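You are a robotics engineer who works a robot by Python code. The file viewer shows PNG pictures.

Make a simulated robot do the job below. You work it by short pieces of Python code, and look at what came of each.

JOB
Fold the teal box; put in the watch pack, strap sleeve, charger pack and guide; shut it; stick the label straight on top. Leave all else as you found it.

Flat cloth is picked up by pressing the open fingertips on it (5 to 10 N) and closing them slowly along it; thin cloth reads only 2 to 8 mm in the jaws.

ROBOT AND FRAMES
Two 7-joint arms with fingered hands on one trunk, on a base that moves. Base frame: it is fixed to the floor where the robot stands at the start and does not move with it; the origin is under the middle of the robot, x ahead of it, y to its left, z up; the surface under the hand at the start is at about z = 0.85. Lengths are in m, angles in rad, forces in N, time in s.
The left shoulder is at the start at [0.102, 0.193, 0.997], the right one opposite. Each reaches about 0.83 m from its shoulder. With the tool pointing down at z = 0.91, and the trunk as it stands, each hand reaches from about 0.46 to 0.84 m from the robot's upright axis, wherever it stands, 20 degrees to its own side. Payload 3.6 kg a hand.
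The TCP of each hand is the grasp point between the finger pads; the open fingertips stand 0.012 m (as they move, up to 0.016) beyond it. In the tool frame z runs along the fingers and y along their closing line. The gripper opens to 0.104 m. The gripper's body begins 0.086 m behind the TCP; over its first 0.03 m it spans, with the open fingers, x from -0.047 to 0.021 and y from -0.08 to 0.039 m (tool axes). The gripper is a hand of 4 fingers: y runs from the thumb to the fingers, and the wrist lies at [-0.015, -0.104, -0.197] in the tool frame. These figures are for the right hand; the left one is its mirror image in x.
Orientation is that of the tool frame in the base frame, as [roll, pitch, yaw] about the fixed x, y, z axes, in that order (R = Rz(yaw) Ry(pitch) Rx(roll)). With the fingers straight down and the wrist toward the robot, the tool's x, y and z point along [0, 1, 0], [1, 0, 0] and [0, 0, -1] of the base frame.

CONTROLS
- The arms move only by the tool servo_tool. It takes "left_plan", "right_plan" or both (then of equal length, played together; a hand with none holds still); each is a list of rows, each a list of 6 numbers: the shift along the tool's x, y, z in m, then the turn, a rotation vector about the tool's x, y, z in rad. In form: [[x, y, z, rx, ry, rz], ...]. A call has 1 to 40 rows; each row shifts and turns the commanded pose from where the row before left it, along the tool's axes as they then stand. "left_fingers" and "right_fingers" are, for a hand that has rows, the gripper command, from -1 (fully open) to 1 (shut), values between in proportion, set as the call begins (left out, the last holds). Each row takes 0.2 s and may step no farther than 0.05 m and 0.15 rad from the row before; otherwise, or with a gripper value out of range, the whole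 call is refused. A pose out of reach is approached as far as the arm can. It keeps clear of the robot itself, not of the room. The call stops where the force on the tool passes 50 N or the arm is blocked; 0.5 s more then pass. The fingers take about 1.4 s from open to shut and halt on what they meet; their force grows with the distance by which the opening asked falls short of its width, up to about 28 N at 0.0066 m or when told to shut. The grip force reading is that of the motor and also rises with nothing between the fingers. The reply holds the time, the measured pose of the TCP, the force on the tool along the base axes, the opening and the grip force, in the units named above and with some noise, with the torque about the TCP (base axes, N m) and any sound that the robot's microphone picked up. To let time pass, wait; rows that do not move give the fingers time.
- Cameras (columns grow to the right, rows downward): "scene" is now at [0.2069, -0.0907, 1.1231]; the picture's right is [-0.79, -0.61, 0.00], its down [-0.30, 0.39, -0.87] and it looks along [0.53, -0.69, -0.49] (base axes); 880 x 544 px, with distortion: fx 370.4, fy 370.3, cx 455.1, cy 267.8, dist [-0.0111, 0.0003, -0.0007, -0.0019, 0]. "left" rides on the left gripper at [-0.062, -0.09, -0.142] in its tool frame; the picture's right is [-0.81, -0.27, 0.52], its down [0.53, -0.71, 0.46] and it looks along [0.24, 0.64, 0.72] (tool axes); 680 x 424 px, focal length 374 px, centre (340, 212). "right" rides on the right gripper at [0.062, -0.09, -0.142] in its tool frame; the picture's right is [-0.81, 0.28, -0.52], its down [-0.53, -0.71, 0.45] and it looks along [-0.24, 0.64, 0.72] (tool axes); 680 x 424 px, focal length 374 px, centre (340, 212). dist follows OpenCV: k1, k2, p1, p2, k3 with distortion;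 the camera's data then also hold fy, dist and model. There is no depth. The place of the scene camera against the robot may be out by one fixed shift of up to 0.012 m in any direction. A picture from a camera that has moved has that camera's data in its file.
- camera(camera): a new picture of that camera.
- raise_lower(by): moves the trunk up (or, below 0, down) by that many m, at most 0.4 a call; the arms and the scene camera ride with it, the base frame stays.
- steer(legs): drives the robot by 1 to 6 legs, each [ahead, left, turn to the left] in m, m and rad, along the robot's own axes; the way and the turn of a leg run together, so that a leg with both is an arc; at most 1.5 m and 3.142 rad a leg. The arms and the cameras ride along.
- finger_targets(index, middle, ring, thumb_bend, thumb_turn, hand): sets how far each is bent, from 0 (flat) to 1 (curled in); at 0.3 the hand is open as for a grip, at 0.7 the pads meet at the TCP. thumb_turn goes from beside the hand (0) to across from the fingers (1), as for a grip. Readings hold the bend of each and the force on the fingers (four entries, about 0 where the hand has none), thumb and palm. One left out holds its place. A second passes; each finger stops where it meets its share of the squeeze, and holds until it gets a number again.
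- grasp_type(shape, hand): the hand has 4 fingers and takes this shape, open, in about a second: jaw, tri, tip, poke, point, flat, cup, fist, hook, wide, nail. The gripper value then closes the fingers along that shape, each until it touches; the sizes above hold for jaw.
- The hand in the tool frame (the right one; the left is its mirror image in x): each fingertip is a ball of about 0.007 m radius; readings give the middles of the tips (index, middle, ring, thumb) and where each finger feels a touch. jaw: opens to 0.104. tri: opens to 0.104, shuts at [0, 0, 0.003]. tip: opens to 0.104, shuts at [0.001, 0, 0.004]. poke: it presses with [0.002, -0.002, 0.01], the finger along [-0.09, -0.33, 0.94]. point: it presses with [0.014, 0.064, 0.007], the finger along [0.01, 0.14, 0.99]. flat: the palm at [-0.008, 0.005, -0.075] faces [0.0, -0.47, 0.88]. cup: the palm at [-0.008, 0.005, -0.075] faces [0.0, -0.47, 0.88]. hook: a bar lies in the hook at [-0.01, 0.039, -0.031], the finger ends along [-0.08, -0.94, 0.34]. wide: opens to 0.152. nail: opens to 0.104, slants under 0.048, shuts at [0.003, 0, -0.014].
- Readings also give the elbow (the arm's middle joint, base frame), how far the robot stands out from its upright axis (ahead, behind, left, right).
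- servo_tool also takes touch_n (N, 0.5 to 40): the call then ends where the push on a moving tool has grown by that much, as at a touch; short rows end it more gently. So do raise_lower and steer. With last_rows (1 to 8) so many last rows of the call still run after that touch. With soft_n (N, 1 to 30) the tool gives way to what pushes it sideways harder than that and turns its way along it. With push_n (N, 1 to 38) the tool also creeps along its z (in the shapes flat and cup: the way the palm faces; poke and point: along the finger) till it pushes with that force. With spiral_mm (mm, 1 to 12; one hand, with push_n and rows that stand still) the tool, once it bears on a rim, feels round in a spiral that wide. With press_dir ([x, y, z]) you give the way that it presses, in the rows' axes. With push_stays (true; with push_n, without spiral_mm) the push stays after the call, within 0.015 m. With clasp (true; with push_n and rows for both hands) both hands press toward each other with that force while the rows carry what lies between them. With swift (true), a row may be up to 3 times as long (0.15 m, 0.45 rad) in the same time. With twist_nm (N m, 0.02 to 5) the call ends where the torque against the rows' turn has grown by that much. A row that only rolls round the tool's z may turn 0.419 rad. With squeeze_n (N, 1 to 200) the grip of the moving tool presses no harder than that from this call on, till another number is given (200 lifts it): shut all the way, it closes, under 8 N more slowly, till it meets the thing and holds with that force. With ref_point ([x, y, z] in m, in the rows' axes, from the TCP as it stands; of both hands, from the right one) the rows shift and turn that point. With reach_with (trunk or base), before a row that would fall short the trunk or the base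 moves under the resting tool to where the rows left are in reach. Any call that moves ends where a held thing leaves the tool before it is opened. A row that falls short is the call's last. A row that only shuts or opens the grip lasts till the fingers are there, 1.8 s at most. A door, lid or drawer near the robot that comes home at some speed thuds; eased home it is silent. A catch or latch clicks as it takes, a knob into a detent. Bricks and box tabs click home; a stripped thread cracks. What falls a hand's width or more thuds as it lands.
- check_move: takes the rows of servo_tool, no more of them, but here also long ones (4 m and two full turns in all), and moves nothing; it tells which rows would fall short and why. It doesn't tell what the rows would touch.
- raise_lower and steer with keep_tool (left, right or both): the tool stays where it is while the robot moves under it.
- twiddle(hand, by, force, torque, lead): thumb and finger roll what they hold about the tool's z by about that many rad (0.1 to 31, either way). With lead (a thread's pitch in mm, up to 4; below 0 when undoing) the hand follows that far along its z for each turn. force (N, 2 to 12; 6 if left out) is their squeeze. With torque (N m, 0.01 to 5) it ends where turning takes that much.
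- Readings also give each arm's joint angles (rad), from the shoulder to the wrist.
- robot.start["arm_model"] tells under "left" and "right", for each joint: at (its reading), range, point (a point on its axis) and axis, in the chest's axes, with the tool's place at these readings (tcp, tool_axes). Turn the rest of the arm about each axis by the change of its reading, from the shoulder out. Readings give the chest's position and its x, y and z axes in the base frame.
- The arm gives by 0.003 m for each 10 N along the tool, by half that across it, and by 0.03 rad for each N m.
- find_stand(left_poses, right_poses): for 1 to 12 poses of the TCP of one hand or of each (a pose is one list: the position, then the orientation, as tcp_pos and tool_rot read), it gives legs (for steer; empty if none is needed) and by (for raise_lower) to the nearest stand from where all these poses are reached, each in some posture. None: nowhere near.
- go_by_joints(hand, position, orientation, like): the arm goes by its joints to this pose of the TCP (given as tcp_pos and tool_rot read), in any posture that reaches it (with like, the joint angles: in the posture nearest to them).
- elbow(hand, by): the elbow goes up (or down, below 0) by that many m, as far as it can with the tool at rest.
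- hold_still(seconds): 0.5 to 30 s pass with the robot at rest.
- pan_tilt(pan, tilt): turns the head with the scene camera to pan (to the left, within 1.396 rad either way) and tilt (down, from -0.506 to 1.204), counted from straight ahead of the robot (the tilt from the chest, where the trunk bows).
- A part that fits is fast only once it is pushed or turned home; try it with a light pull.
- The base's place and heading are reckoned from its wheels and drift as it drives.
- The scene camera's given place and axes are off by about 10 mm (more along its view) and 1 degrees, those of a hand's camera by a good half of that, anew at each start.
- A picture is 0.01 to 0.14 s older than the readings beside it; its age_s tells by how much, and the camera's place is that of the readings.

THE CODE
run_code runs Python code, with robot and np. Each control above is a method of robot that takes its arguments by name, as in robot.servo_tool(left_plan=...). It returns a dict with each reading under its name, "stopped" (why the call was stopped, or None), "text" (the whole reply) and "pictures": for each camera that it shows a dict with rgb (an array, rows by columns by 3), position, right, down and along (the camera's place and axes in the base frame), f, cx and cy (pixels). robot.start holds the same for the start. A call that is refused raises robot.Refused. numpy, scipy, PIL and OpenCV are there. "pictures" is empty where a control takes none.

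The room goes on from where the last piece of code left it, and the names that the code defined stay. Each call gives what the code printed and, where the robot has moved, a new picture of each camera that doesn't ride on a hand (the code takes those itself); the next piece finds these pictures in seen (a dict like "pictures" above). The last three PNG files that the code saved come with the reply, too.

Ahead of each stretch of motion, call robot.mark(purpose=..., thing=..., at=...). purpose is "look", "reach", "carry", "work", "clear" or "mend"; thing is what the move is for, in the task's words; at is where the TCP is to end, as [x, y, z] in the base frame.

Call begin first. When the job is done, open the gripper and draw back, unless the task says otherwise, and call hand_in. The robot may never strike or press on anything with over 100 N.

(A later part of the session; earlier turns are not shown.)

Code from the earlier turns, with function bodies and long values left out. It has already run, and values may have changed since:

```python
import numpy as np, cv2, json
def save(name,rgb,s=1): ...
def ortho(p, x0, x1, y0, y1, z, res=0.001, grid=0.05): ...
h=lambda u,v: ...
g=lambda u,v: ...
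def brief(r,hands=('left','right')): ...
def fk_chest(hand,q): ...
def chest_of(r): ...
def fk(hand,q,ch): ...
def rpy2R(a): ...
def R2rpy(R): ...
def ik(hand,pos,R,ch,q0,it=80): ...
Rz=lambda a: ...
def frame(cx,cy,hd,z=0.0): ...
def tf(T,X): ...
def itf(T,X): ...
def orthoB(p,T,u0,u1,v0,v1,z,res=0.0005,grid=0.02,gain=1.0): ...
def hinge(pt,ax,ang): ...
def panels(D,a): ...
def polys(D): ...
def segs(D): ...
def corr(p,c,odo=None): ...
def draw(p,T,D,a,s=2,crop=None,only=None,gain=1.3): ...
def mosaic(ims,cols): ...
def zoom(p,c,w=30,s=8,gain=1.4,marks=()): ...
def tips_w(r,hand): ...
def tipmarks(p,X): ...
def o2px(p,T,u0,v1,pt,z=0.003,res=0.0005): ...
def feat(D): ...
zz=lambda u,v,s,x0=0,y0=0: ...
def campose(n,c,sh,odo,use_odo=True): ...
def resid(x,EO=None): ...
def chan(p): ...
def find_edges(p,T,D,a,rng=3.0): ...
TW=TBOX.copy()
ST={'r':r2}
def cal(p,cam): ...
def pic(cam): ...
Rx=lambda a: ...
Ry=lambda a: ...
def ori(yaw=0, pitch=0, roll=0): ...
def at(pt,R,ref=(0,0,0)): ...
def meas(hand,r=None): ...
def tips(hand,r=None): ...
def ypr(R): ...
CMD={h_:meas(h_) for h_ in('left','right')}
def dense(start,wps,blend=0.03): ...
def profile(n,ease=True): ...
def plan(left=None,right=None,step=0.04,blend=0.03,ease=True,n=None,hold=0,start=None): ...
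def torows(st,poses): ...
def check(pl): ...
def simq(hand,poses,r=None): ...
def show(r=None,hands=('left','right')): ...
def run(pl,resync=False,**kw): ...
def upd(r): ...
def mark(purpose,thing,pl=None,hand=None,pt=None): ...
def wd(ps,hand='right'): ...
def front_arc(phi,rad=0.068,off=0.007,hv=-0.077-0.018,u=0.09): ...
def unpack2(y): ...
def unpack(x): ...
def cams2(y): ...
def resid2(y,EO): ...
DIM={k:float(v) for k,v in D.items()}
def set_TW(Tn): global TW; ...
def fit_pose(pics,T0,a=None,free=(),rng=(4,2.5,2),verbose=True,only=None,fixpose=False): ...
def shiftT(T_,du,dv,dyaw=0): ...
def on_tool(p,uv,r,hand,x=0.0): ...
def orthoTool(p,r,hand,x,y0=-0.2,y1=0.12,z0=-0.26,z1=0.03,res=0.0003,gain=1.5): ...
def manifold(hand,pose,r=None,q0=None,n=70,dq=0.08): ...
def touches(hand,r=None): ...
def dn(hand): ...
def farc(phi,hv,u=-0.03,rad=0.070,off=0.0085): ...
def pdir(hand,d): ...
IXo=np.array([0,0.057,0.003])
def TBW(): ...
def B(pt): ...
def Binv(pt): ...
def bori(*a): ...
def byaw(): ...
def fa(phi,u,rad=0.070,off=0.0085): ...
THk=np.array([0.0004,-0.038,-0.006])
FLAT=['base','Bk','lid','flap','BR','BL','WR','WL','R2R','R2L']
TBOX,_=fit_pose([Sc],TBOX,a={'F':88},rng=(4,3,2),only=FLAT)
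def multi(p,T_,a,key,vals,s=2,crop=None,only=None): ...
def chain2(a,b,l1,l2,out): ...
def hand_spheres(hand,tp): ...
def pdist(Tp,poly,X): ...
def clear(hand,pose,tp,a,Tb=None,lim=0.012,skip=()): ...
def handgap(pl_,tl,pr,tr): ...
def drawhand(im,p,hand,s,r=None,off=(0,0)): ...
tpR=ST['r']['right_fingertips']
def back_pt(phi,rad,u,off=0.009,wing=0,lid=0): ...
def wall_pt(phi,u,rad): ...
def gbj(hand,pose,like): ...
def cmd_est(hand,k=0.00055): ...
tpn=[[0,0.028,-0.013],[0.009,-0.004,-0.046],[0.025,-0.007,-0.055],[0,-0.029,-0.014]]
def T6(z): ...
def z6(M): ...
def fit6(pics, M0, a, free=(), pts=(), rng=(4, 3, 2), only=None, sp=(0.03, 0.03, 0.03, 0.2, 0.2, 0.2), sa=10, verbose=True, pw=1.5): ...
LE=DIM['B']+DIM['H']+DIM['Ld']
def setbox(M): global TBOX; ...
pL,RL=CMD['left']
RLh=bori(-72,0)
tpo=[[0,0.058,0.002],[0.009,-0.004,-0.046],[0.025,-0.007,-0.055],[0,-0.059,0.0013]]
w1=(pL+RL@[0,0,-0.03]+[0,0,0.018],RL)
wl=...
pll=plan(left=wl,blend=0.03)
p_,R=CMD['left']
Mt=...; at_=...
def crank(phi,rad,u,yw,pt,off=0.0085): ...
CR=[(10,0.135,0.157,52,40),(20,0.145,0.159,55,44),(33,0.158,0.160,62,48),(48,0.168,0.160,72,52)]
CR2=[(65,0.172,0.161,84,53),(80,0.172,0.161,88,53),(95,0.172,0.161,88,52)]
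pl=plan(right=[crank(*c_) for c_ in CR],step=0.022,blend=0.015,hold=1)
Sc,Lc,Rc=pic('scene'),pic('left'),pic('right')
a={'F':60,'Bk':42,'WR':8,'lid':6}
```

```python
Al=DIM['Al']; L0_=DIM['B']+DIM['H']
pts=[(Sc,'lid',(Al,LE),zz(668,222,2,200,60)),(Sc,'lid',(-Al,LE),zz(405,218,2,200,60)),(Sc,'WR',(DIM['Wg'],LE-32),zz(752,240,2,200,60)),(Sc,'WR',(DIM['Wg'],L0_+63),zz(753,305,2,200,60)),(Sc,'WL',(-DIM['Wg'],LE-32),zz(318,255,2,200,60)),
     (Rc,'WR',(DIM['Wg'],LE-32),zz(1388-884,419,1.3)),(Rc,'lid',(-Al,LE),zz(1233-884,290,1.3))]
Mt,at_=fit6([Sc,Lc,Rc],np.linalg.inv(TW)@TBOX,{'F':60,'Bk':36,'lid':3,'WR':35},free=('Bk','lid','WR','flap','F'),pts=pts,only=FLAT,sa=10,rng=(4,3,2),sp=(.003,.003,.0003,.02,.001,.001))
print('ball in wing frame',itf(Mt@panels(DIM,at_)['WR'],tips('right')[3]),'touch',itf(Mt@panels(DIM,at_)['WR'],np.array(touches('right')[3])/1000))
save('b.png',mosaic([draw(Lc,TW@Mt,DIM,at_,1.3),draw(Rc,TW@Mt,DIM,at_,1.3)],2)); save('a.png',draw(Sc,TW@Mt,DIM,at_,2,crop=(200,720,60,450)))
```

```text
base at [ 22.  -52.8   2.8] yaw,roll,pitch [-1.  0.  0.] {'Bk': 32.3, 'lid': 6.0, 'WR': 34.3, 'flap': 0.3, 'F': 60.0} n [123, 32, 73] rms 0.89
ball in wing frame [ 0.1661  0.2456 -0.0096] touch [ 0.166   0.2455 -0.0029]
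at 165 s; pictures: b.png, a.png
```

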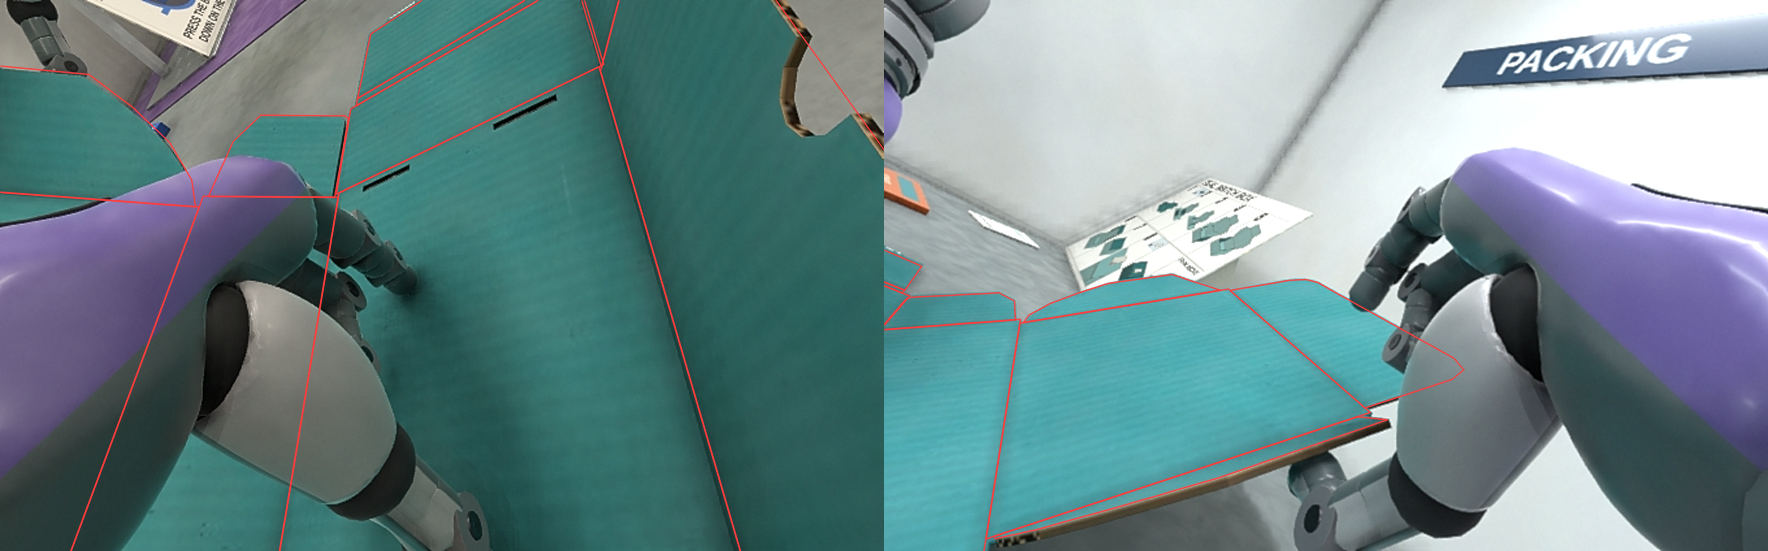

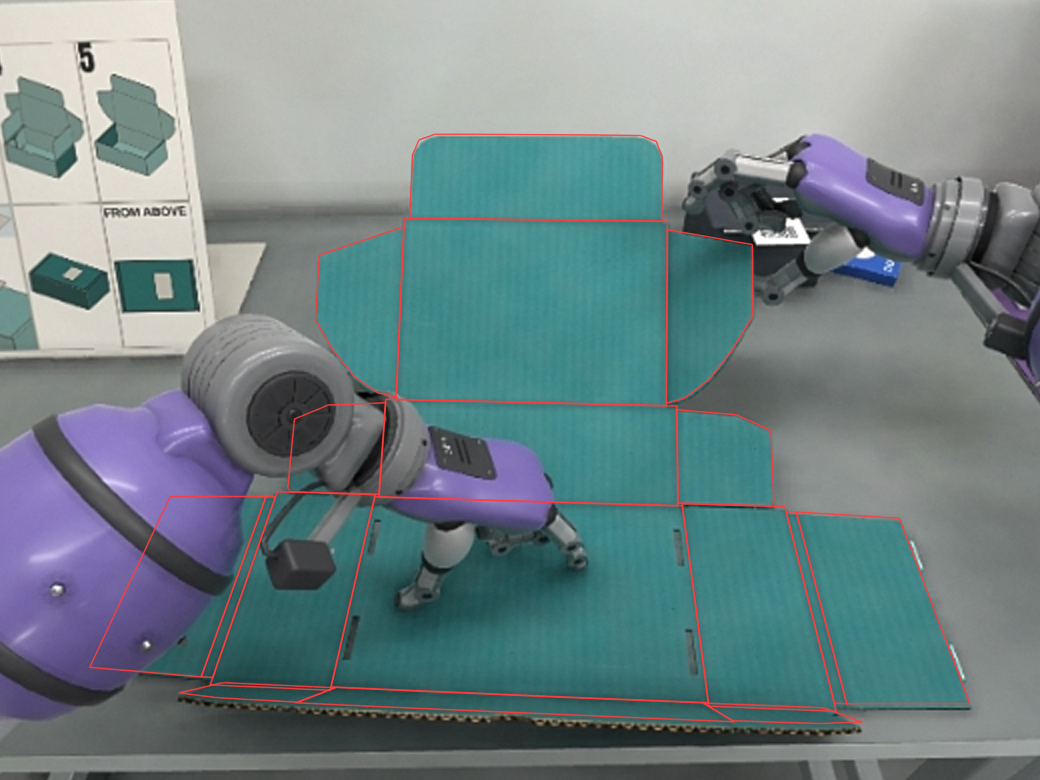

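```python
setbox(Mt)
tpC=[[0.006,-0.003,-0.046],tpR[1],tpR[2],list(THk)]
def crank2(phi,yw,pt,u=0.148,v=0.25,wing=26,lid=7,panel='WR',off=0.0096):
    P=panels(DIM,{'Bk':phi,'WR':wing,'lid':lid}); return at(B(tf(P[panel],[u,v+0.001,-off])+[0,0,0.003]),bori(yw,pt),THk)
CR=[(36,73,52,0.153,0.245,30),(48,78,52,0.148,0.246),(62,86,50),(75,89,48),(86,90,46)]
for c_ in CR:
    a={'F':60,'Bk':c_[0],'WR':26,'lid':7}; ps=crank2(*c_)
    print(c_[0],wd([ps]),clear('right',ps,tpC,a),clear('left',CMD['left'],ST['r']['left_fingertips'],a,skip=('index_tip','thumb_tip')))
CMD['right']=meas('right')
pl=plan(right=[crank2(*c_) for c_ in CR],step=0.022,blend=0.015,hold=1); check(pl)
mark('work','teal box back wall',pl)
upd(robot.finger_targets(index=0.93,hand='right')); print(ST['r']['right_fingertips'],ST['r']['right_finger forces'])
if ST['r']['right_finger forces'][4]>0.8:
    run(pl); show(); print(touches('right'))
Sc,Lc,Rc=pic('scene'),pic('left'),pic('right')
a={'F':60,'Bk':86,'WR':26,'lid':7}
save('b.png',mosaic([draw(Lc,TBOX,DIM,a,1.3),draw(Rc,TBOX,DIM,a,1.3)],2)); save('a.png',draw(Sc,TBOX,DIM,a,2,crop=(200,720,0,450)))
```

```text
36 [0.587] {'thumb:WR': 0, 'thumb_tip:WR': -4} {}
48 [0.575] {'middle_tip:WR': 12, 'thumb:WR': 2, 'thumb_tip:WR': -1} {}
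62 [0.56] {'thumb:WR': 5, 'thumb_tip:WR': -1} {}
75 [0.529] {'thumb:WR': 7, 'thumb_tip:WR': -1} {}
86 [0.498] {'thumb:WR': 7, 'thumb_tip:WR': -1} {}
right 11 every row is in reach | right fingertips at the last pose, as now bent (base frame): [[0.362, -0.423, 1.081], [0.307, -0.445, 1.08], [0.303, -0.462, 1.084], [0.31, -0.435, 1.027]]
[[0.0064, -0.0038, -0.0185], [-0.0092, -0.0041, -0.0466], [-0.0254, -0.0067, -0.0556], [-0.0048, -0.0387, -0.0042]] [0.0, 0.0, 0.0, 0.0, 1.8, 0.1]
t 171.1 stopped: None {'left_still pressing with': 14, 'left_touch': [[-0.003, 0.0597, 0.0078], None, None, [-0.0004, -0.0653, 0.005]], 'right_touch': [None, None, None, [-0.0039, -0.0333, 0.0003]], "right joints allow a turn about the tool's z of": [1.047, -1.92]}
  left tcp [  6.4 -48.5   9.7] cmd err [3.9 2.7 0. ] ypr [-73.    1.4   0.1] F [ 1.2  1.2 14.8] gap 0.0943 ff [13.5, 0.0, 0.0, 0.0, 0.8, 0.1] bend [0.34, 0.93, 0.95, 0.15, 0.97]
     tips [[59.4, -32.4, 8.1], [-1.8, -42.0, 57.3], [-8.9, -27.0, 64.7], [-55.6, -67.7, 9.5]] elbow [-286. -283.  137.] q [ 1.05  0.44 -0.79  1.73  1.08 -1.27 -0.51]
  right tcp [141.   12.1 201.9] cmd err [ 0.5 -0.9  1.9] ypr [89.3 46.1  0.3] F [0.6 1.1 0.1] gap 0.0331 ff [0.1, 0.0, 0.0, 0.0, 1.4, 0.0] bend [0.93, 0.93, 0.95, 0.39, 1.0]
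     tips [[182.7, 7.3, 223.3], [177.5, 21.0, 231.2], [186.0, 37.1, 235.5], [170.5, 18.2, 177.5]] elbow [ 419. -251.  211.] q [ 1.19  0.76 -0.55  1.39  2.31 -1.29 -1.28]
[None, None, None, [163.9, 15.5, 177.7]]
at 172 s; pictures: scene, b.png, a.png
```

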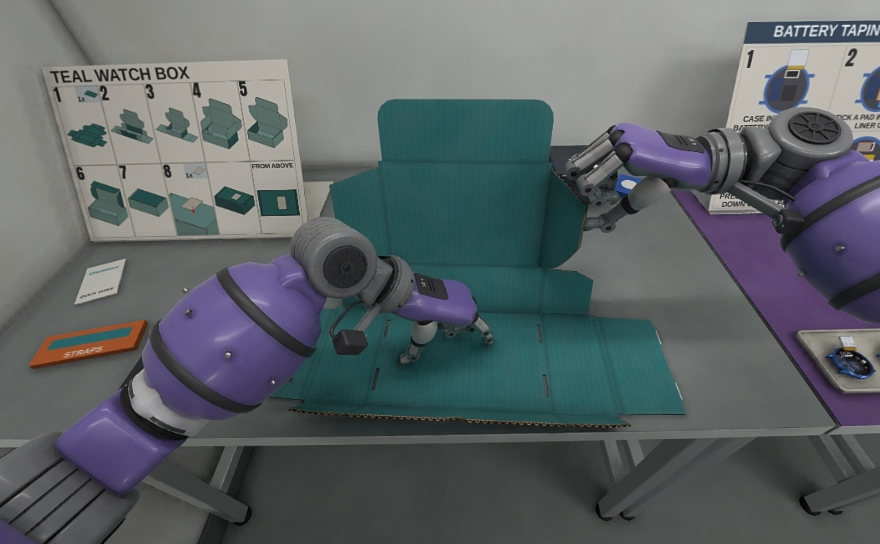

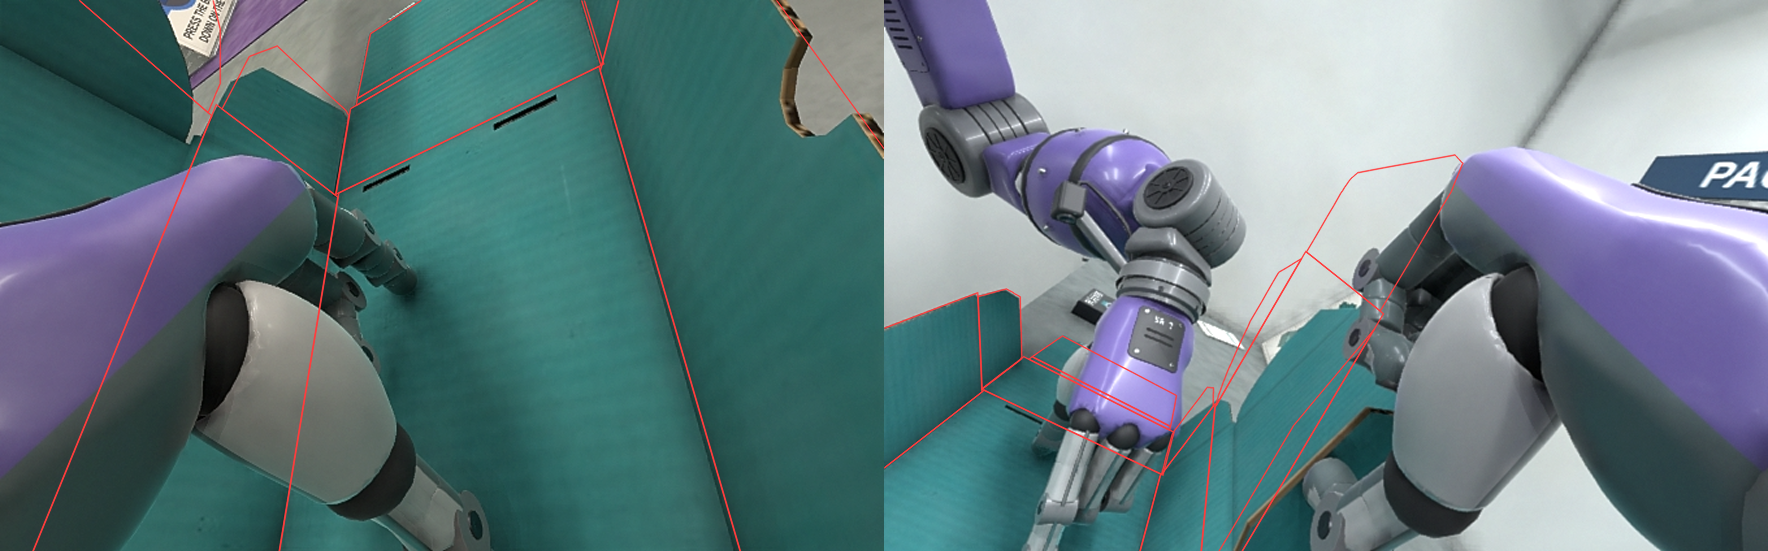

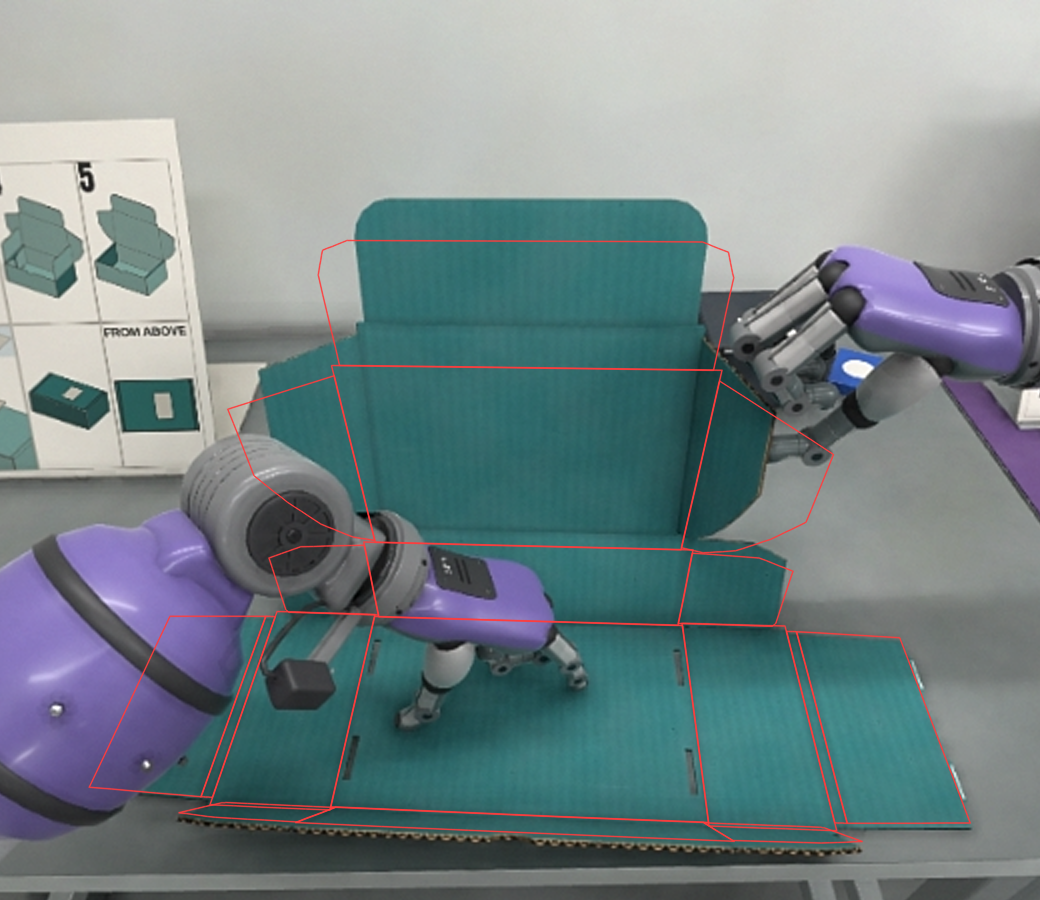

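```python
import inspect
show()
```

```text
t 171.1 stopped: None {'left_still pressing with': 14, 'left_touch': [[-0.003, 0.0597, 0.0078], None, None, [-0.0004, -0.0653, 0.005]], 'right_touch': [None, None, None, [-0.0039, -0.0333, 0.0003]], "right joints allow a turn about the tool's z of": [1.047, -1.92]}
  left tcp [  6.4 -48.5   9.7] cmd err [3.9 2.7 0. ] ypr [-73.    1.4   0.1] F [ 1.2  1.2 14.8] gap 0.0943 ff [13.5, 0.0, 0.0, 0.0, 0.8, 0.1] bend [0.34, 0.93, 0.95, 0.15, 0.97]
     tips [[59.4, -32.4, 8.1], [-1.8, -42.0, 57.3], [-8.9, -27.0, 64.7], [-55.6, -67.7, 9.5]] elbow [-286. -283.  137.] q [ 1.05  0.44 -0.79  1.73  1.08 -1.27 -0.51]
  right tcp [141.   12.1 201.9] cmd err [ 0.5 -0.9  1.9] ypr [89.3 46.1  0.3] F [0.6 1.1 0.1] gap 0.0331 ff [0.1, 0.0, 0.0, 0.0, 1.4, 0.0] bend [0.93, 0.93, 0.95, 0.39, 1.0]
     tips [[182.7, 7.3, 223.3], [177.5, 21.0, 231.2], [186.0, 37.1, 235.5], [170.5, 18.2, 177.5]] elbow [ 419. -251.  211.] q [ 1.19  0.76 -0.55  1.39  2.31 -1.29 -1.28]
at 172 s; pictures: none, as the robot has not moved
```

```python
Sc=pic('scene');Lc=pic('left');Rc=pic('right')
save('a.png',Sc['rgb'],1.5);save('b.png',Lc['rgb'],1.5);save('c.png',Rc['rgb'],1.5)
```

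```text
at 175 s; pictures: a.png, b.png, c.png
```

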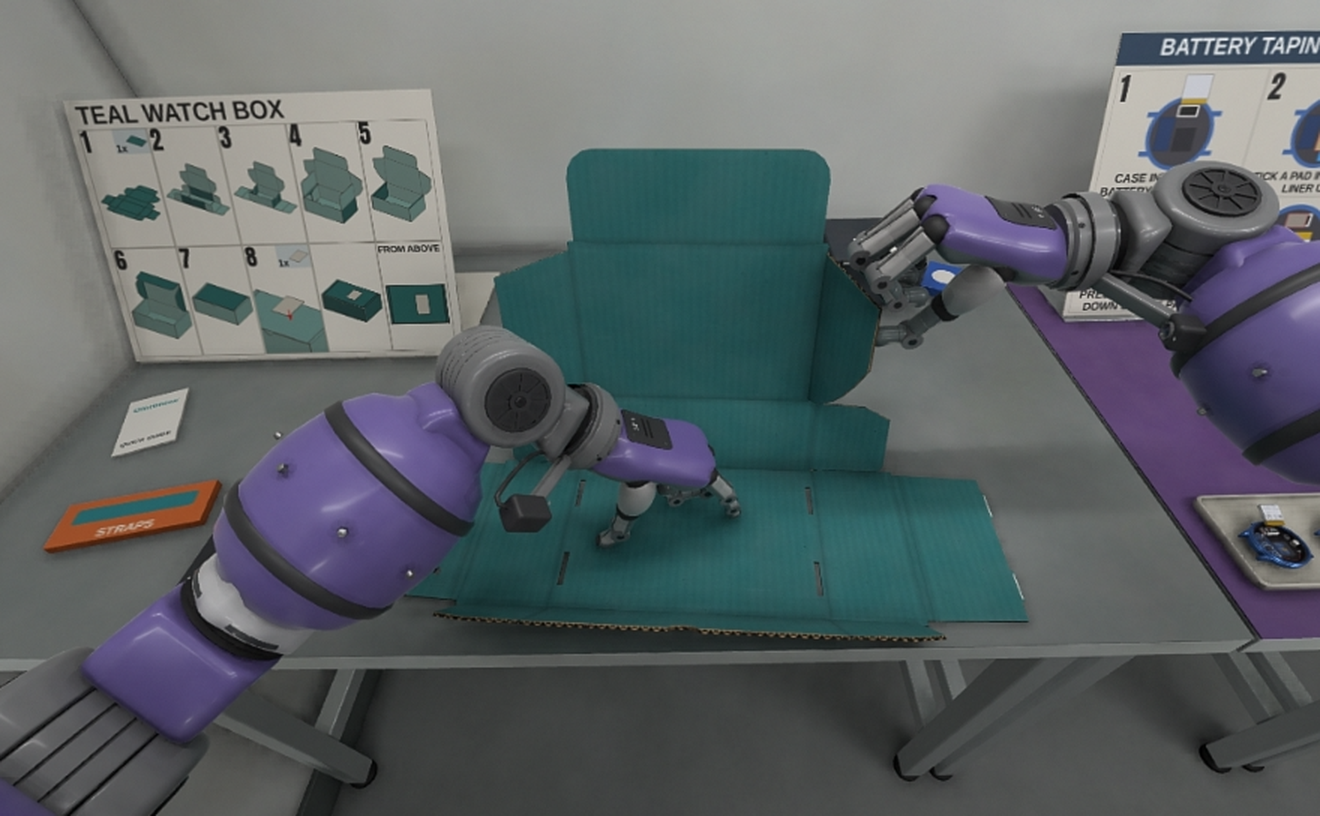

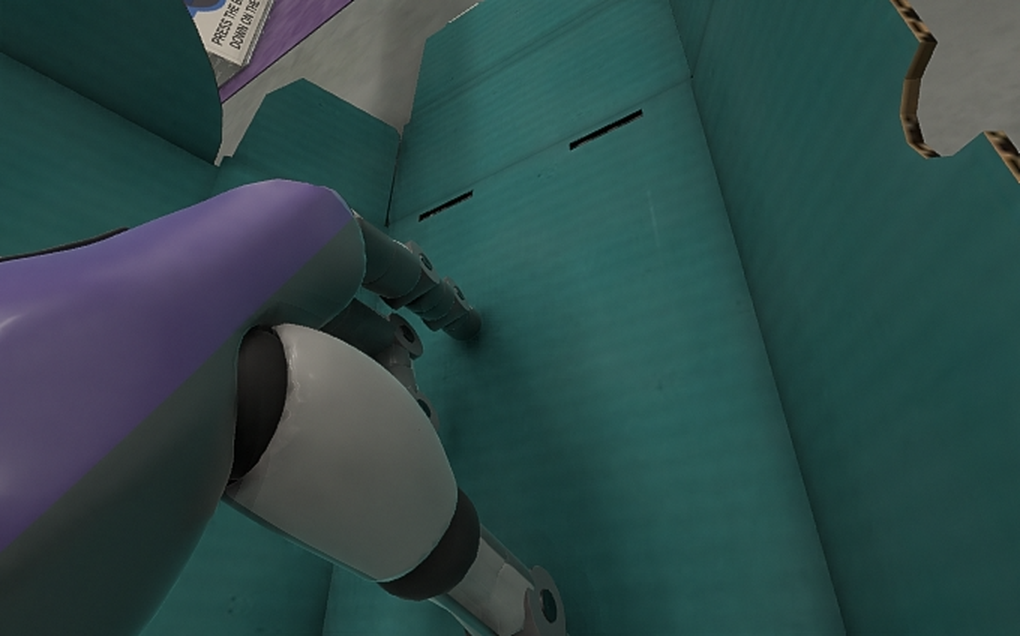

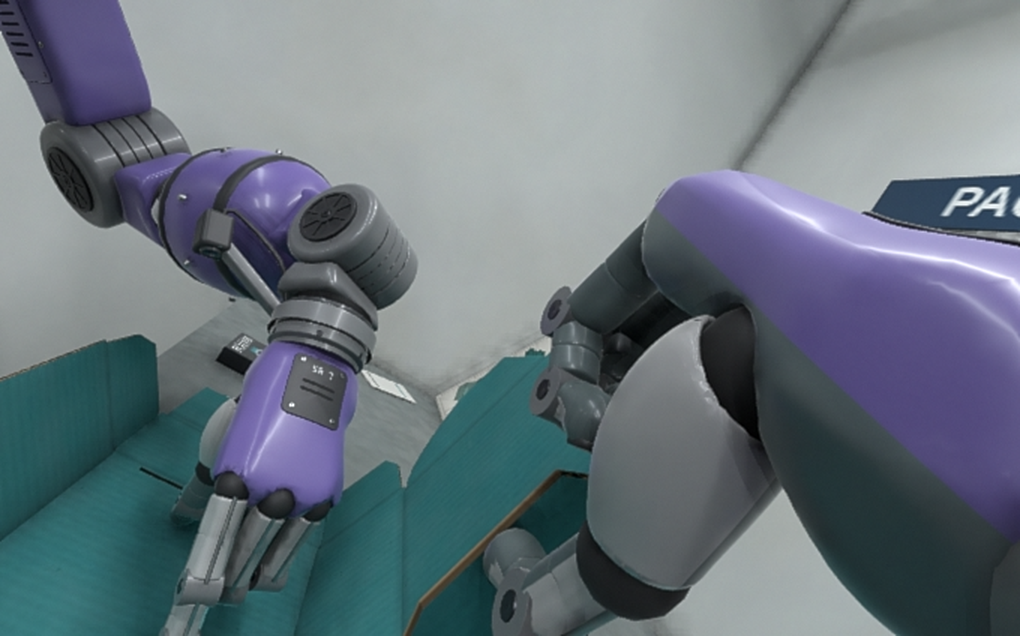

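```python
print(FLAT)
Tb0=np.linalg.inv(TW)@TBOX
a0={'F':60,'Bk':71,'lid':6,'WR':60}
res=fit6([Sc,Lc,Rc],Tb0,a0,free=('F','Bk','lid','WR','flap'),only=None)
print(res)
```

```text
['base', 'Bk', 'lid', 'flap', 'BR', 'BL', 'WR', 'WL', 'R2R', 'R2L']
base at [ 22.2 -52.5   1.9] yaw,roll,pitch [-1.1 -0.  -0. ] {'F': 58.6, 'Bk': 69.5, 'lid': 7.3, 'WR': 62.6, 'flap': 6.7} n [137, 31, 60] rms 0.8
(array([[ 0.9998,  0.0185, -0.0006,  0.0222],
       [-0.0185,  0.9998,  0.    , -0.0525],
       [ 0.0006, -0.    ,  1.    ,  0.0019],
       [ 0.    ,  0.    ,  0.    ,  1.    ]]), {'F': 58.62826338394878, 'Bk': 69.51961556826032, 'lid': 7.2559874416811825, 'WR': 62.64092616337183, 'flap': 6.656551714350524})
at 175 s; pictures: none, as the robot has not moved
```

```python
M1,a1=res
save('a.png',draw(Sc,TW@M1,DIM,a1,s=2,crop=(240,80,700,450)))
tpR=np.array(ST['r']['right_fingertips']) if 'right_fingertips' in ST['r'] else None
print([k for k in ST['r'].keys()])
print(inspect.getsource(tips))
```

```text
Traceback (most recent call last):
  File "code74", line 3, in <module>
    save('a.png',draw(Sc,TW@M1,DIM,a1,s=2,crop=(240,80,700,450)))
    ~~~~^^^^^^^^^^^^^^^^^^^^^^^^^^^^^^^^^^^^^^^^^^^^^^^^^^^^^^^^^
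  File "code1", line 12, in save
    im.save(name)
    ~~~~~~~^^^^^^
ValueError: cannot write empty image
at 175 s; pictures: none, as the robot has not moved
```

```python
save('a.png',draw(Sc,TW@M1,DIM,a1,s=2,crop=(240,700,80,450)))
print([k for k in ST['r'].keys()])
```

```text
['stopped', 'text', 'time_s', 'left_tcp_pos', 'left_tool_rot', 'left_ft_force', 'left_still pressing with', 'left_wrist_torque', 'left_finger_gap', 'left_grip_force', 'left_shape', 'left_bend', 'left_finger forces', 'left_fingertips', 'left_touch', 'left_joint angles', 'left_elbow', 'right_tcp_pos', 'right_tool_rot', 'right_ft_force', 'right_wrist_torque', 'right_finger_gap', 'right_grip_force', 'right_shape', 'right_bend', 'right_finger forces', 'right_fingertips', 'right_touch', 'right_joint angles', 'right_elbow', "right joints allow a turn about the tool's z of", 'trunk travel left (down, up)', 'robot x, y, heading', 'stands out', 'chest position', 'chest axes', 'head pan, tilt', 'pictures']
at 175 s; pictures: a.png
```

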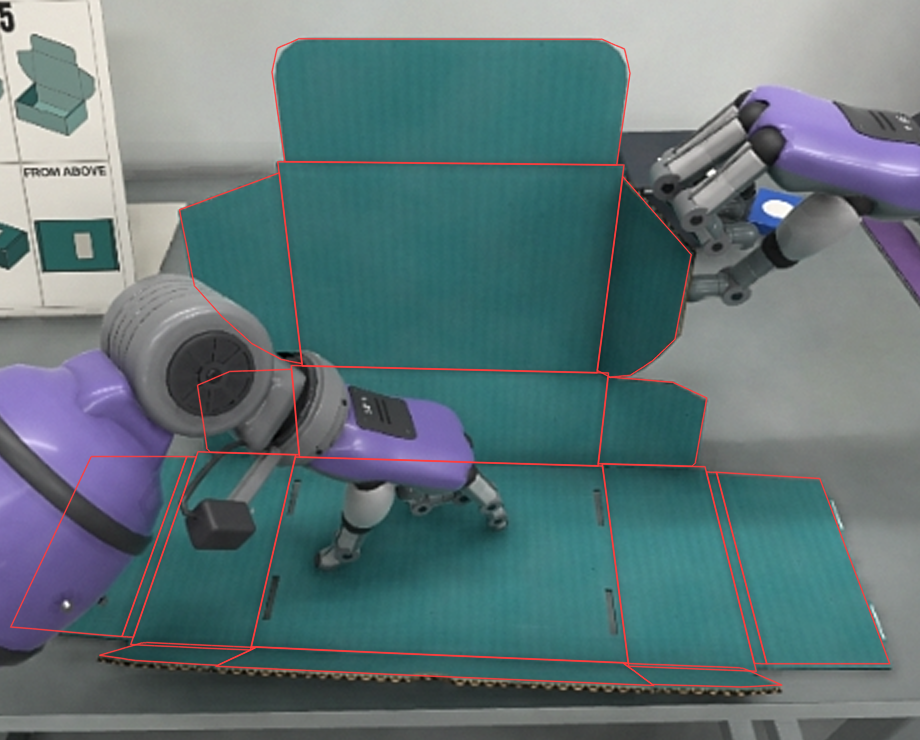

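```python
def mind(hand,pose,tp,a,skip=(),Tb=None,fore=None,panels_=None):
    Tb=np.linalg.inv(TW)@TBOX if Tb is None else Tb
    C,Rr,N=HS(hand,tp); X=C@pose[1].T+pose[0]
    if fore is not None:
        X=np.r_[X,fore[0]]; Rr=np.r_[Rr,fore[1]]; N=np.r_[N,['fore']*len(fore[1])]
    P=panels(DIM,a); best=(9,'')
    keep=~np.isin(N,[s for s in skip if isinstance(s,str)])
    for k,pl_ in PLY.items():
        if panels_ and k not in panels_: continue
        kk=keep&~np.isin(N,[s[0] for s in skip if not isinstance(s,str) and s[1]==k])
        if not kk.any(): continue
        d=pdist(Tb@P[k],pl_,X[kk])-Rr[kk]; i=d.argmin()
        if d[i]<best[0]: best=(d[i],N[kk][i]+':'+k)
    d=np.where(X[:,1]+Rr>-0.1604+0.0455*X[:,0],X[:,2]-Rr,1)[keep]; i=d.argmin()
    if d[i]<best[0]: best=(d[i],N[keep][i]+':table')
    return round(best[0]*1000,1),str(best[1])
PLY=polys(DIM)
_hs={}
def HS(hand,tp):
    k=(hand,tuple(np.round(np.ravel(tp),4)))
    if k not in _hs: _hs[k]=hand_spheres(hand,tp)
    return _hs[k]
def forearm(pts):
    # pts: joint points (work frame); elbow=pts[3], wrist=pts[5]
    e,w=pts[3],pts[5]; t=np.linspace(0,1,9); r=np.interp(t,[0,.25,.5,.72,1],[.055,.055,.075,.075,.052])
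    return e+(w-e)*t[:,None],r
tpR=np.array(ST['r']['right_fingertips']); tpL=np.array(ST['r']['left_fingertips'])
print(tpR,tpL)
q,e,pts=simq('right',[meas('right')])[0]; print(pts.round(3))
def lidpt(phi,u,r,lid=8,off=0.0105):
    P=panels(DIM,{'Bk':phi,'lid':lid}); return B(tf(P['lid'],[u,0.0764+r,-off])+[0,0,0.003])
print(B([0,0,0]),TBW()[:3,3])
for phi in (45,70,100,125,150):
    out=[]
    for yw in (70,80,90,100,110,120,130):
        for pt in (30,45,60,75):
            for rl in (-60,-45,-30,-15,0,15,30,45):
                ps=at(lidpt(phi,0.088,0.16),bori(yw,pt,rl),THk)
                d=mind('right',ps,tpR,{'Bk':phi,'lid':8,'WR':15,'F':59},skip=('thumb_tip',),panels_=('lid','flap','WR','BR','Bk','F','FR'))
                w=wd([ps])[0]
                if d[0]>0 and 0.29<w<0.58: out.append((d[0],yw,pt,rl,d[1],w))
    out.sort(reverse=True); print(phi,len(out)); 
    for o in out[:14]: print('   ',o)
```

```text
[[ 0.0044 -0.0136 -0.0449]
 [-0.0092 -0.0041 -0.0466]
 [-0.0254 -0.0067 -0.0556]
 [-0.0067 -0.038  -0.0043]] [[-0.0001  0.0553  0.003 ]
 [ 0.0087 -0.0047 -0.0477]
 [ 0.0251 -0.007  -0.0551]
 [-0.0003 -0.0649 -0.0014]]
[[ 0.157 -0.449  0.364]
 [ 0.225 -0.445  0.364]
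 [ 0.287 -0.395  0.316]
 [ 0.42  -0.253  0.212]
 [ 0.414 -0.156  0.217]
 [ 0.356  0.025  0.263]
 [ 0.301  0.025  0.257]]
[ 0.022  -0.0528  0.    ] [ 0.022  -0.0528  0.    ]
45 0
70 0
100 44
    (np.float64(12.4), 120, 45, 15, 'thumb:lid', np.float64(0.574))
    (np.float64(12.4), 110, 30, 30, 'thumb:lid', np.float64(0.572))
    (np.float64(12.3), 110, 30, 15, 'thumb:lid', np.float64(0.541))
    (np.float64(10.9), 120, 60, 0, 'thumb:lid', np.float64(0.575))
    (np.float64(9.4), 110, 45, 15, 'thumb:lid', np.float64(0.549))
    (np.float64(9.3), 100, 30, 30, 'thumb:lid', np.float64(0.55))
    (np.float64(9.1), 100, 30, 15, 'thumb:lid', np.float64(0.518))
    (np.float64(8.9), 100, 30, 45, 'thumb:lid', np.float64(0.579))
    (np.float64(8.4), 110, 45, 30, 'thumb:lid', np.float64(0.57))
    (np.float64(8.0), 120, 30, 15, 'index:lid', np.float64(0.561))
    (np.float64(8.0), 110, 60, 0, 'thumb:lid', np.float64(0.548))
    (np.float64(7.0), 110, 45, 0, 'index:lid', np.float64(0.528))
    (np.float64(6.9), 100, 45, 0, 'thumb:WR', np.float64(0.5))
    (np.float64(6.2), 100, 45, 15, 'thumb:WR', np.float64(0.522))
125 101
    (np.float64(15.1), 130, 30, 0, 'thumb:lid', np.float64(0.493))
    (np.float64(14.7), 130, 30, 15, 'thumb:lid', np.float64(0.521))
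    (np.float64(13.9), 130, 30, 30, 'thumb:lid', np.float64(0.549))
    (np.float64(13.2), 120, 30, 0, 'thumb:lid', np.float64(0.473))
    (np.float64(12.9), 120, 30, 15, 'thumb:lid', np.float64(0.503))
    (np.float64(12.7), 130, 30, 45, 'thumb:lid', np.float64(0.575))
    (np.float64(12.3), 130, 45, -15, 'thumb:lid', np.float64(0.504))
    (np.float64(12.1), 120, 30, 30, 'thumb:lid', np.float64(0.533))
    (np.float64(11.4), 130, 45, 0, 'thumb:lid', np.float64(0.521))
    (np.float64(10.9), 130, 75, -45, 'thumb:lid', np.float64(0.567))
    (np.float64(10.9), 120, 30, 45, 'thumb:lid', np.float64(0.561))
    (np.float64(10.9), 110, 30, 0, 'thumb:lid', np.float64(0.45))
    (np.float64(10.8), 130, 60, -30, 'thumb:lid', np.float64(0.532))
    (np.float64(10.7), 110, 30, 15, 'thumb:lid', np.float64(0.483))
150 93
    (np.float64(10.8), 130, 30, -30, 'thumb:lid', np.float64(0.417))
    (np.float64(10.6), 130, 30, -15, 'thumb:lid', np.float64(0.436))
    (np.float64(10.4), 130, 30, -45, 'thumb:lid', np.float64(0.405))
    (np.float64(9.9), 130, 30, 0, 'thumb:lid', np.float64(0.461))
    (np.float64(9.6), 120, 30, -30, 'thumb:lid', np.float64(0.392))
    (np.float64(9.5), 120, 30, -15, 'thumb:lid', np.float64(0.414))
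    (np.float64(9.2), 120, 30, -45, 'thumb:lid', np.float64(0.379))
    (np.float64(8.9), 120, 30, 0, 'thumb:lid', np.float64(0.442))
    (np.float64(8.8), 130, 30, 15, 'thumb:lid', np.float64(0.489))
    (np.float64(8.4), 110, 30, -15, 'thumb:lid', np.float64(0.391))
    (np.float64(8.4), 110, 30, -30, 'thumb:lid', np.float64(0.367))
    (np.float64(8.0), 110, 30, -45, 'thumb:lid', np.float64(0.353))
    (np.float64(7.9), 130, 45, -45, 'thumb:lid', np.float64(0.457))
    (np.float64(7.9), 120, 30, 15, 'thumb:lid', np.float64(0.472))
at 175 s; pictures: none, as the robot has not moved
```

```python
def wingpt(phi,u,r,wing=25,lid=8,off=0.0105):
    P=panels(DIM,{'Bk':phi,'lid':lid,'WR':wing}); return B(tf(P['WR'],[u,0.0764+r,-off])+[0,0,0.003])
for (uc,rc) in ((0.118,0.14),(0.118,0.17)):
  for phi in (35,45,70,100):
    out=[]
    for yw in (60,70,80,90,100,110,120):
        for pt in (30,45,60,75):
            for rl in (-30,-15,0,15,30,45):
                ps=at(wingpt(phi,uc,rc),bori(yw,pt,rl),THk)
                w=wd([ps])[0]
                if not 0.29<w<0.60: continue
                d=mind('right',ps,tpR,{'Bk':phi,'lid':8,'WR':25,'F':59},skip=('thumb_tip',),panels_=('lid','flap','WR','BR','Bk','F','FR'))
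                out.append((float(d[0]),yw,pt,rl,d[1],float(w)))
    out.sort(reverse=True); print(uc,rc,phi,len(out)); 
    for o in out[:6]: print('   ',o)
```

```text
0.118 0.14 35 44
    (-1.0, 70, 75, 45, 'index:WR', 0.599)
    (-2.5, 60, 75, 45, 'index:WR', 0.57)
    (-3.2, 60, 60, 45, 'index:WR', 0.583)
    (-5.3, 60, 75, -30, 'thumb:WR', 0.578)
    (-5.4, 60, 75, -15, 'thenar:WR', 0.579)
    (-7.5, 60, 75, 15, 'middle_tip:WR', 0.577)
0.118 0.14 45 62
    (5.1, 70, 60, 45, 'index:WR', 0.593)
    (3.8, 70, 75, 45, 'thumb:WR', 0.576)
    (1.1, 60, 45, 45, 'thenar:WR', 0.583)
    (-1.2, 60, 60, 45, 'thenar:WR', 0.561)
    (-3.0, 60, 75, 45, 'thenar:WR', 0.547)
    (-7.1, 60, 75, -30, 'thumb:WR', 0.555)
0.118 0.14 70 109
    (10.1, 90, 60, 30, 'thumb:WR', 0.589)
    (8.2, 90, 60, 45, 'thumb:WR', 0.597)
    (8.1, 80, 45, 45, 'thumb:WR', 0.587)
    (8.0, 80, 45, 30, 'index:WR', 0.567)
    (7.6, 90, 75, 30, 'thumb:WR', 0.584)
    (7.6, 70, 30, 45, 'thumb:WR', 0.581)
0.118 0.14 100 157
    (17.2, 110, 30, 30, 'index:lid', 0.577)
    (16.8, 100, 30, 30, 'thumb:WR', 0.557)
    (16.4, 100, 30, 45, 'thumb:WR', 0.586)
    (15.8, 110, 45, 30, 'thumb:WR', 0.578)
    (15.2, 120, 60, 15, 'thumb:WR', 0.594)
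    (14.9, 110, 45, 45, 'thumb:WR', 0.597)
0.118 0.17 35 37
    (-2.6, 60, 60, 45, 'thenar:WR', 0.594)
    (-3.0, 60, 75, 45, 'thenar:WR', 0.578)
    (-7.9, 60, 75, 30, 'index_tip:WR', 0.582)
    (-8.7, 60, 30, -15, 'thumb:WR', 0.523)
    (-9.0, 100, 30, -30, 'thumb:WR', 0.594)
    (-9.0, 70, 30, -30, 'thumb:WR', 0.517)
0.118 0.17 45 56
    (3.8, 70, 75, 45, 'thumb:WR', 0.581)
    (1.2, 60, 45, 45, 'thenar:WR', 0.592)
    (-1.2, 60, 60, 45, 'thenar:WR', 0.567)
    (-3.1, 70, 75, 30, 'index_tip:WR', 0.586)
    (-3.6, 60, 75, 45, 'thenar:WR', 0.551)
    (-3.7, 70, 60, 30, 'index_tip:WR', 0.592)
0.118 0.17 70 110
    (10.1, 90, 60, 30, 'thumb:WR', 0.586)
    (8.5, 90, 75, 15, 'index_tip:WR', 0.581)
    (8.2, 90, 60, 45, 'thumb:WR', 0.593)
    (8.1, 80, 45, 45, 'thumb:WR', 0.585)
    (8.1, 80, 45, 30, 'index:lid', 0.565)
    (7.6, 90, 75, 30, 'thumb:WR', 0.577)
0.118 0.17 100 166
    (18.4, 110, 30, 45, 'thumb:WR', 0.59)
    (17.6, 120, 45, 30, 'thumb:WR', 0.584)
    (17.2, 110, 30, 30, 'index:lid', 0.563)
    (16.8, 100, 30, 30, 'thumb:WR', 0.542)
    (16.4, 100, 30, 45, 'thumb:WR', 0.57)
    (15.8, 110, 45, 30, 'thumb:WR', 0.562)
at 175 s; pictures: none, as the robot has not moved
```

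```python
qL,e,ptsL=simq('left',[meas('left')])[0]
for phi in (85,90,95,100,105,110):
    print(phi,mind('left',meas('left'),tpL,{'Bk':phi,'lid':10,'WR':25,'F':59},skip=('thumb_tip','index_tip'),fore=forearm(ptsL),panels_=('lid','flap','WL','WR','Bk','BL')))
P=panels(DIM,a1); Tb=TBW()
th=tips('right')[3]
for k in ('WR','lid'): print(k,itf(Tb@P[k],th)*1000)
print(itf(Tb@P['WR'],meas('right')[0]+meas('right')[1]@THk)*1000, THk, TBW())
```

```text
85 (np.float64(24.0), 'thumb:table')
90 (np.float64(17.2), 'wrist:WL')
95 (np.float64(-1.5), 'wrist:WL')
100 (np.float64(-20.1), 'wrist:WL')
105 (np.float64(-38.0), 'wrist:WL')
110 (np.float64(-44.1), 'wrist:WL')
WR [172.6117 249.1333 -11.4668]
lid [147.2345 249.1333  53.1714]
[179.5648 248.701   -9.2834] [ 0.0004 -0.038  -0.006 ] [[ 0.9999  0.0171  0.      0.022 ]
 [-0.0171  0.9999  0.     -0.0528]
 [ 0.      0.      1.      0.    ]
 [ 0.      0.      0.      1.    ]]
at 175 s; pictures: none, as the robot has not moved
```

```python
THm=np.array([-0.003,-0.038,-0.005])
def lidfr(phi,u,r,n,lid=8):
    P=panels(DIM,{'Bk':phi,'lid':lid}); return B(tf(P['lid'],[u,0.0764+r,n])+[0,0,0.003])
for (uc,rc) in ((0.124,0.115),(0.124,0.135)):
  for phi,wg in ((35,15),(45,20),(70,30),(90,30),(120,30),(150,30)):
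    out=[]
    nn=-(0.0105-(uc-0.1068)*np.sin(np.radians(wg)))/np.cos(np.radians(wg))
    for yw in (50,60,70,80,90,100):
        for pt in (30,45,60,75):
            for rl in (-15,0,15,30,45):
                ps=at(lidfr(phi,uc,rc,nn),bori(yw,pt,rl),THm)
                w=wd([ps])[0]
                if not 0.29<w<0.59: continue
                d=mind('right',ps,tpR,{'Bk':phi,'lid':8,'WR':wg,'F':59},skip=('thumb_tip',),panels_=('lid','flap','WR','BR','Bk','F','FR'))
                out.append((float(d[0]),yw,pt,rl,d[1],float(w)))
    out.sort(reverse=True); print(uc,rc,phi,len(out),round(nn,4)); 
    for o in out[:5]: print('   ',o)
```

```text
0.124 0.115 35 52 -0.0063
    (-1.8, 60, 75, -15, 'thumb:WR', 0.572)
    (-1.9, 60, 75, 0, 'thumb:WR', 0.571)
    (-4.2, 50, 75, -15, 'thumb:WR', 0.544)
    (-4.5, 50, 75, 0, 'thumb:WR', 0.544)
    (-5.7, 50, 75, 30, 'thumb:WR', 0.54)
0.124 0.115 45 66 -0.0049
    (0.0, 70, 60, 45, 'thenar:WR', 0.586)
    (-0.8, 70, 75, 45, 'thumb:WR', 0.571)
    (-2.2, 60, 75, -15, 'thumb:WR', 0.552)
    (-2.3, 70, 75, -15, 'ring_tip:WR', 0.582)
    (-3.4, 60, 60, 45, 'thumb:WR', 0.554)
0.124 0.115 70 97 -0.0022
    (8.5, 90, 60, 30, 'index:WR', 0.588)
    (7.8, 80, 45, 45, 'thumb:WR', 0.585)
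    (7.2, 70, 30, 45, 'thumb:WR', 0.578)
    (6.8, 90, 75, 30, 'thumb:WR', 0.585)
    (5.8, 80, 60, 30, 'thumb:WR', 0.557)
0.124 0.115 90 117 -0.0022
    (14.3, 100, 45, 30, 'thumb:WR', 0.582)
    (14.0, 90, 30, 30, 'thumb:WR', 0.561)
    (12.1, 100, 60, 15, 'thumb:WR', 0.57)
    (11.6, 80, 30, 45, 'thumb:WR', 0.567)
    (11.2, 90, 45, 30, 'thumb:WR', 0.555)
0.124 0.115 120 120 -0.0022
    (17.0, 100, 30, 30, 'thumb:WR', 0.533)
    (16.8, 100, 30, 45, 'thumb:WR', 0.564)
    (16.8, 100, 30, 15, 'thumb:WR', 0.5)
    (15.0, 90, 30, 30, 'thumb:WR', 0.511)
    (14.9, 90, 30, 45, 'thumb:WR', 0.542)
0.124 0.115 150 120 -0.0022
    (15.9, 100, 30, 0, 'thumb:WR', 0.443)
    (15.8, 100, 30, -15, 'thumb:WR', 0.414)
    (15.7, 100, 30, 15, 'thumb:WR', 0.476)
    (15.1, 100, 30, 30, 'thumb:WR', 0.509)
    (15.0, 90, 30, 0, 'thumb:WR', 0.42)
0.124 0.135 35 47 -0.0063
    (-8.6, 60, 75, 30, 'middle_tip:WR', 0.571)
    (-8.8, 60, 75, 45, 'index:WR', 0.567)
    (-8.8, 60, 30, -15, 'thumb:WR', 0.503)
    (-9.0, 80, 30, -15, 'thumb:WR', 0.551)
    (-9.0, 60, 75, 15, 'ring:WR', 0.574)
0.124 0.135 45 63 -0.0049
    (-1.2, 70, 75, 45, 'thenar:WR', 0.573)
    (-5.3, 70, 75, -15, 'thumb:WR', 0.584)
    (-6.1, 60, 60, 45, 'thenar:WR', 0.558)
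    (-6.2, 60, 75, 45, 'thumb:WR', 0.544)
    (-6.7, 60, 45, 45, 'thenar:WR', 0.579)
0.124 0.135 70 99 -0.0022
    (8.5, 90, 60, 30, 'index:WR', 0.585)
    (7.8, 80, 45, 45, 'thumb:WR', 0.583)
    (7.2, 70, 30, 45, 'thumb:WR', 0.577)
    (6.8, 90, 75, 30, 'thumb:WR', 0.58)
    (5.8, 80, 60, 30, 'thumb:WR', 0.553)
0.124 0.135 90 118 -0.0022
    (14.7, 90, 30, 45, 'thumb:WR', 0.584)
    (14.3, 100, 45, 30, 'thumb:WR', 0.573)
    (14.0, 90, 30, 30, 'thumb:WR', 0.553)
    (12.1, 100, 60, 15, 'thumb:WR', 0.561)
    (11.6, 80, 30, 45, 'thumb:WR', 0.559)
0.124 0.135 120 120 -0.0022
    (17.0, 100, 30, 30, 'thumb:WR', 0.517)
    (16.8, 100, 30, 45, 'thumb:WR', 0.547)
    (16.8, 100, 30, 15, 'thumb:WR', 0.484)
    (15.0, 90, 30, 30, 'thumb:WR', 0.495)
    (14.9, 90, 30, 45, 'thumb:WR', 0.526)
0.124 0.135 150 119 -0.0022
    (15.9, 100, 30, 0, 'thumb:WR', 0.423)
    (15.8, 100, 30, -15, 'thumb:WR', 0.394)
    (15.7, 100, 30, 15, 'thumb:WR', 0.456)
    (15.1, 100, 30, 30, 'thumb:WR', 0.49)
    (15.0, 90, 30, 0, 'thumb:WR', 0.4)
at 175 s; pictures: none, as the robot has not moved
```

```python
def cr3(phi,o,u=0.124,r=0.125,n=-0.002,lid=8): return at(lidfr(phi,u,r,n,lid),bori(*o),THm)
w=[cr3(75,(87,46,12),0.139,0.157,0.033),cr3(81,(86,46,22),0.130,0.138,0.012),cr3(88,(85,45,28))]
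pl=plan(right=w,step=0.025,blend=0.02,hold=1); check(pl)
print(wd(pl['right']))
qs=simq('right',pl['right']); print(np.round(qs[-1][0],2))
for ps,(q,e,pts) in zip(pl['right'],qs): print((ps[0]+ps[1]@THm).round(3),handgap(meas('left'),tpL,ps,tpR))
mark('work','teal box: fold the back wall up',pl)
r=run(pl); show()
Sc=pic('scene');Lc=pic('left');Rc=pic('right')
M1,a1=fit6([Sc,Lc,Rc],Tb0,{'F':59,'Bk':86,'lid':8,'WR':30,'flap':5},free=('F','Bk','lid','WR','flap'),rng=(8,5,3,2))
save('a.png',draw(Sc,TW@M1,DIM,a1,s=2,crop=(200,760,40,470)));save('c.png',draw(Rc,TW@M1,DIM,a1,s=1.5))
```

```text
right 10 every row is in reach | right fingertips at the last pose, as now bent (base frame): [[0.327, -0.454, 1.022], [0.335, -0.468, 1.023], [0.329, -0.485, 1.019], [0.338, -0.44, 0.977]]
[0.499 0.502 0.506 0.511 0.518 0.526 0.532 0.535 0.537 0.537]
[ 1.24  0.65 -0.68  1.14  2.32 -1.28 -0.99]
[0.17  0.016 0.175] (147, 'middle', 'thumb_tip')
[0.168 0.016 0.171] (144, 'middle', 'thumb_tip')
[0.165 0.017 0.166] (140, 'middle', 'thumb_tip')
[0.162 0.018 0.161] (135, 'middle', 'thumb_tip')
[0.159 0.02  0.153] (129, 'middle', 'thumb_tip')
[0.155 0.022 0.144] (124, 'middle', 'thumb_tip')
[0.151 0.022 0.136] (118, 'middle', 'thumb_tip')
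[0.149 0.021 0.13 ] (113, 'middle', 'thumb_tip')
[0.147 0.021 0.128] (111, 'middle', 'thumb_tip')
[0.147 0.021 0.128] (111, 'middle', 'thumb_tip')
t 179.4 stopped: None {'left_still pressing with': 14, 'left_touch': [[-0.002, 0.0596, 0.0076], None, None, [-0.0003, -0.0638, 0.0046]], "right joints allow a turn about the tool's z of": [3.491, -0.698]}
  left tcp [  6.1 -48.7   9.6] cmd err [ 3.6  2.5 -0.1] ypr [-73.    1.4   0.1] F [ 0.6  0.4 15. ] gap 0.0955 ff [13.5, 0.0, 0.1, 0.0, 0.4, 0.0] bend [0.33, 0.93, 0.95, 0.17, 0.97]
     tips [[59.1, -32.7, 8.0], [-2.0, -42.2, 57.2], [-9.2, -27.3, 64.6], [-55.0, -67.6, 9.4]] elbow [-286. -283.  137.] q [ 1.05  0.44 -0.79  1.73  1.08 -1.27 -0.51]
  right tcp [118.   32.  150.7] cmd err [ 0.1 -0.6  0.8] ypr [84.2 45.3 28.1] F [ 0.1 -0.1  0. ] gap 0.0328 ff [0.0, 0.1, 0.0, 0.1, 0.0, 0.0] bend [0.93, 0.93, 0.95, 0.39, 1.0]
     tips [[160.0, 34.2, 172.1], [156.1, 50.5, 172.7], [166.0, 65.9, 169.1], [146.0, 22.4, 127.0]] elbow [ 388. -232.  206.] q [ 1.24  0.65 -0.68  1.14  2.33 -1.28 -0.99]
base at [ 21.7 -52.3   2.7] yaw,roll,pitch [-1.3 -0.1  0. ] {'F': 58.3, 'Bk': 72.0, 'lid': 29.5, 'WR': 38.8, 'flap': 5.0} n [93, 26, 35] rms 0.89
at 181 s; pictures: scene, a.png, c.png
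```

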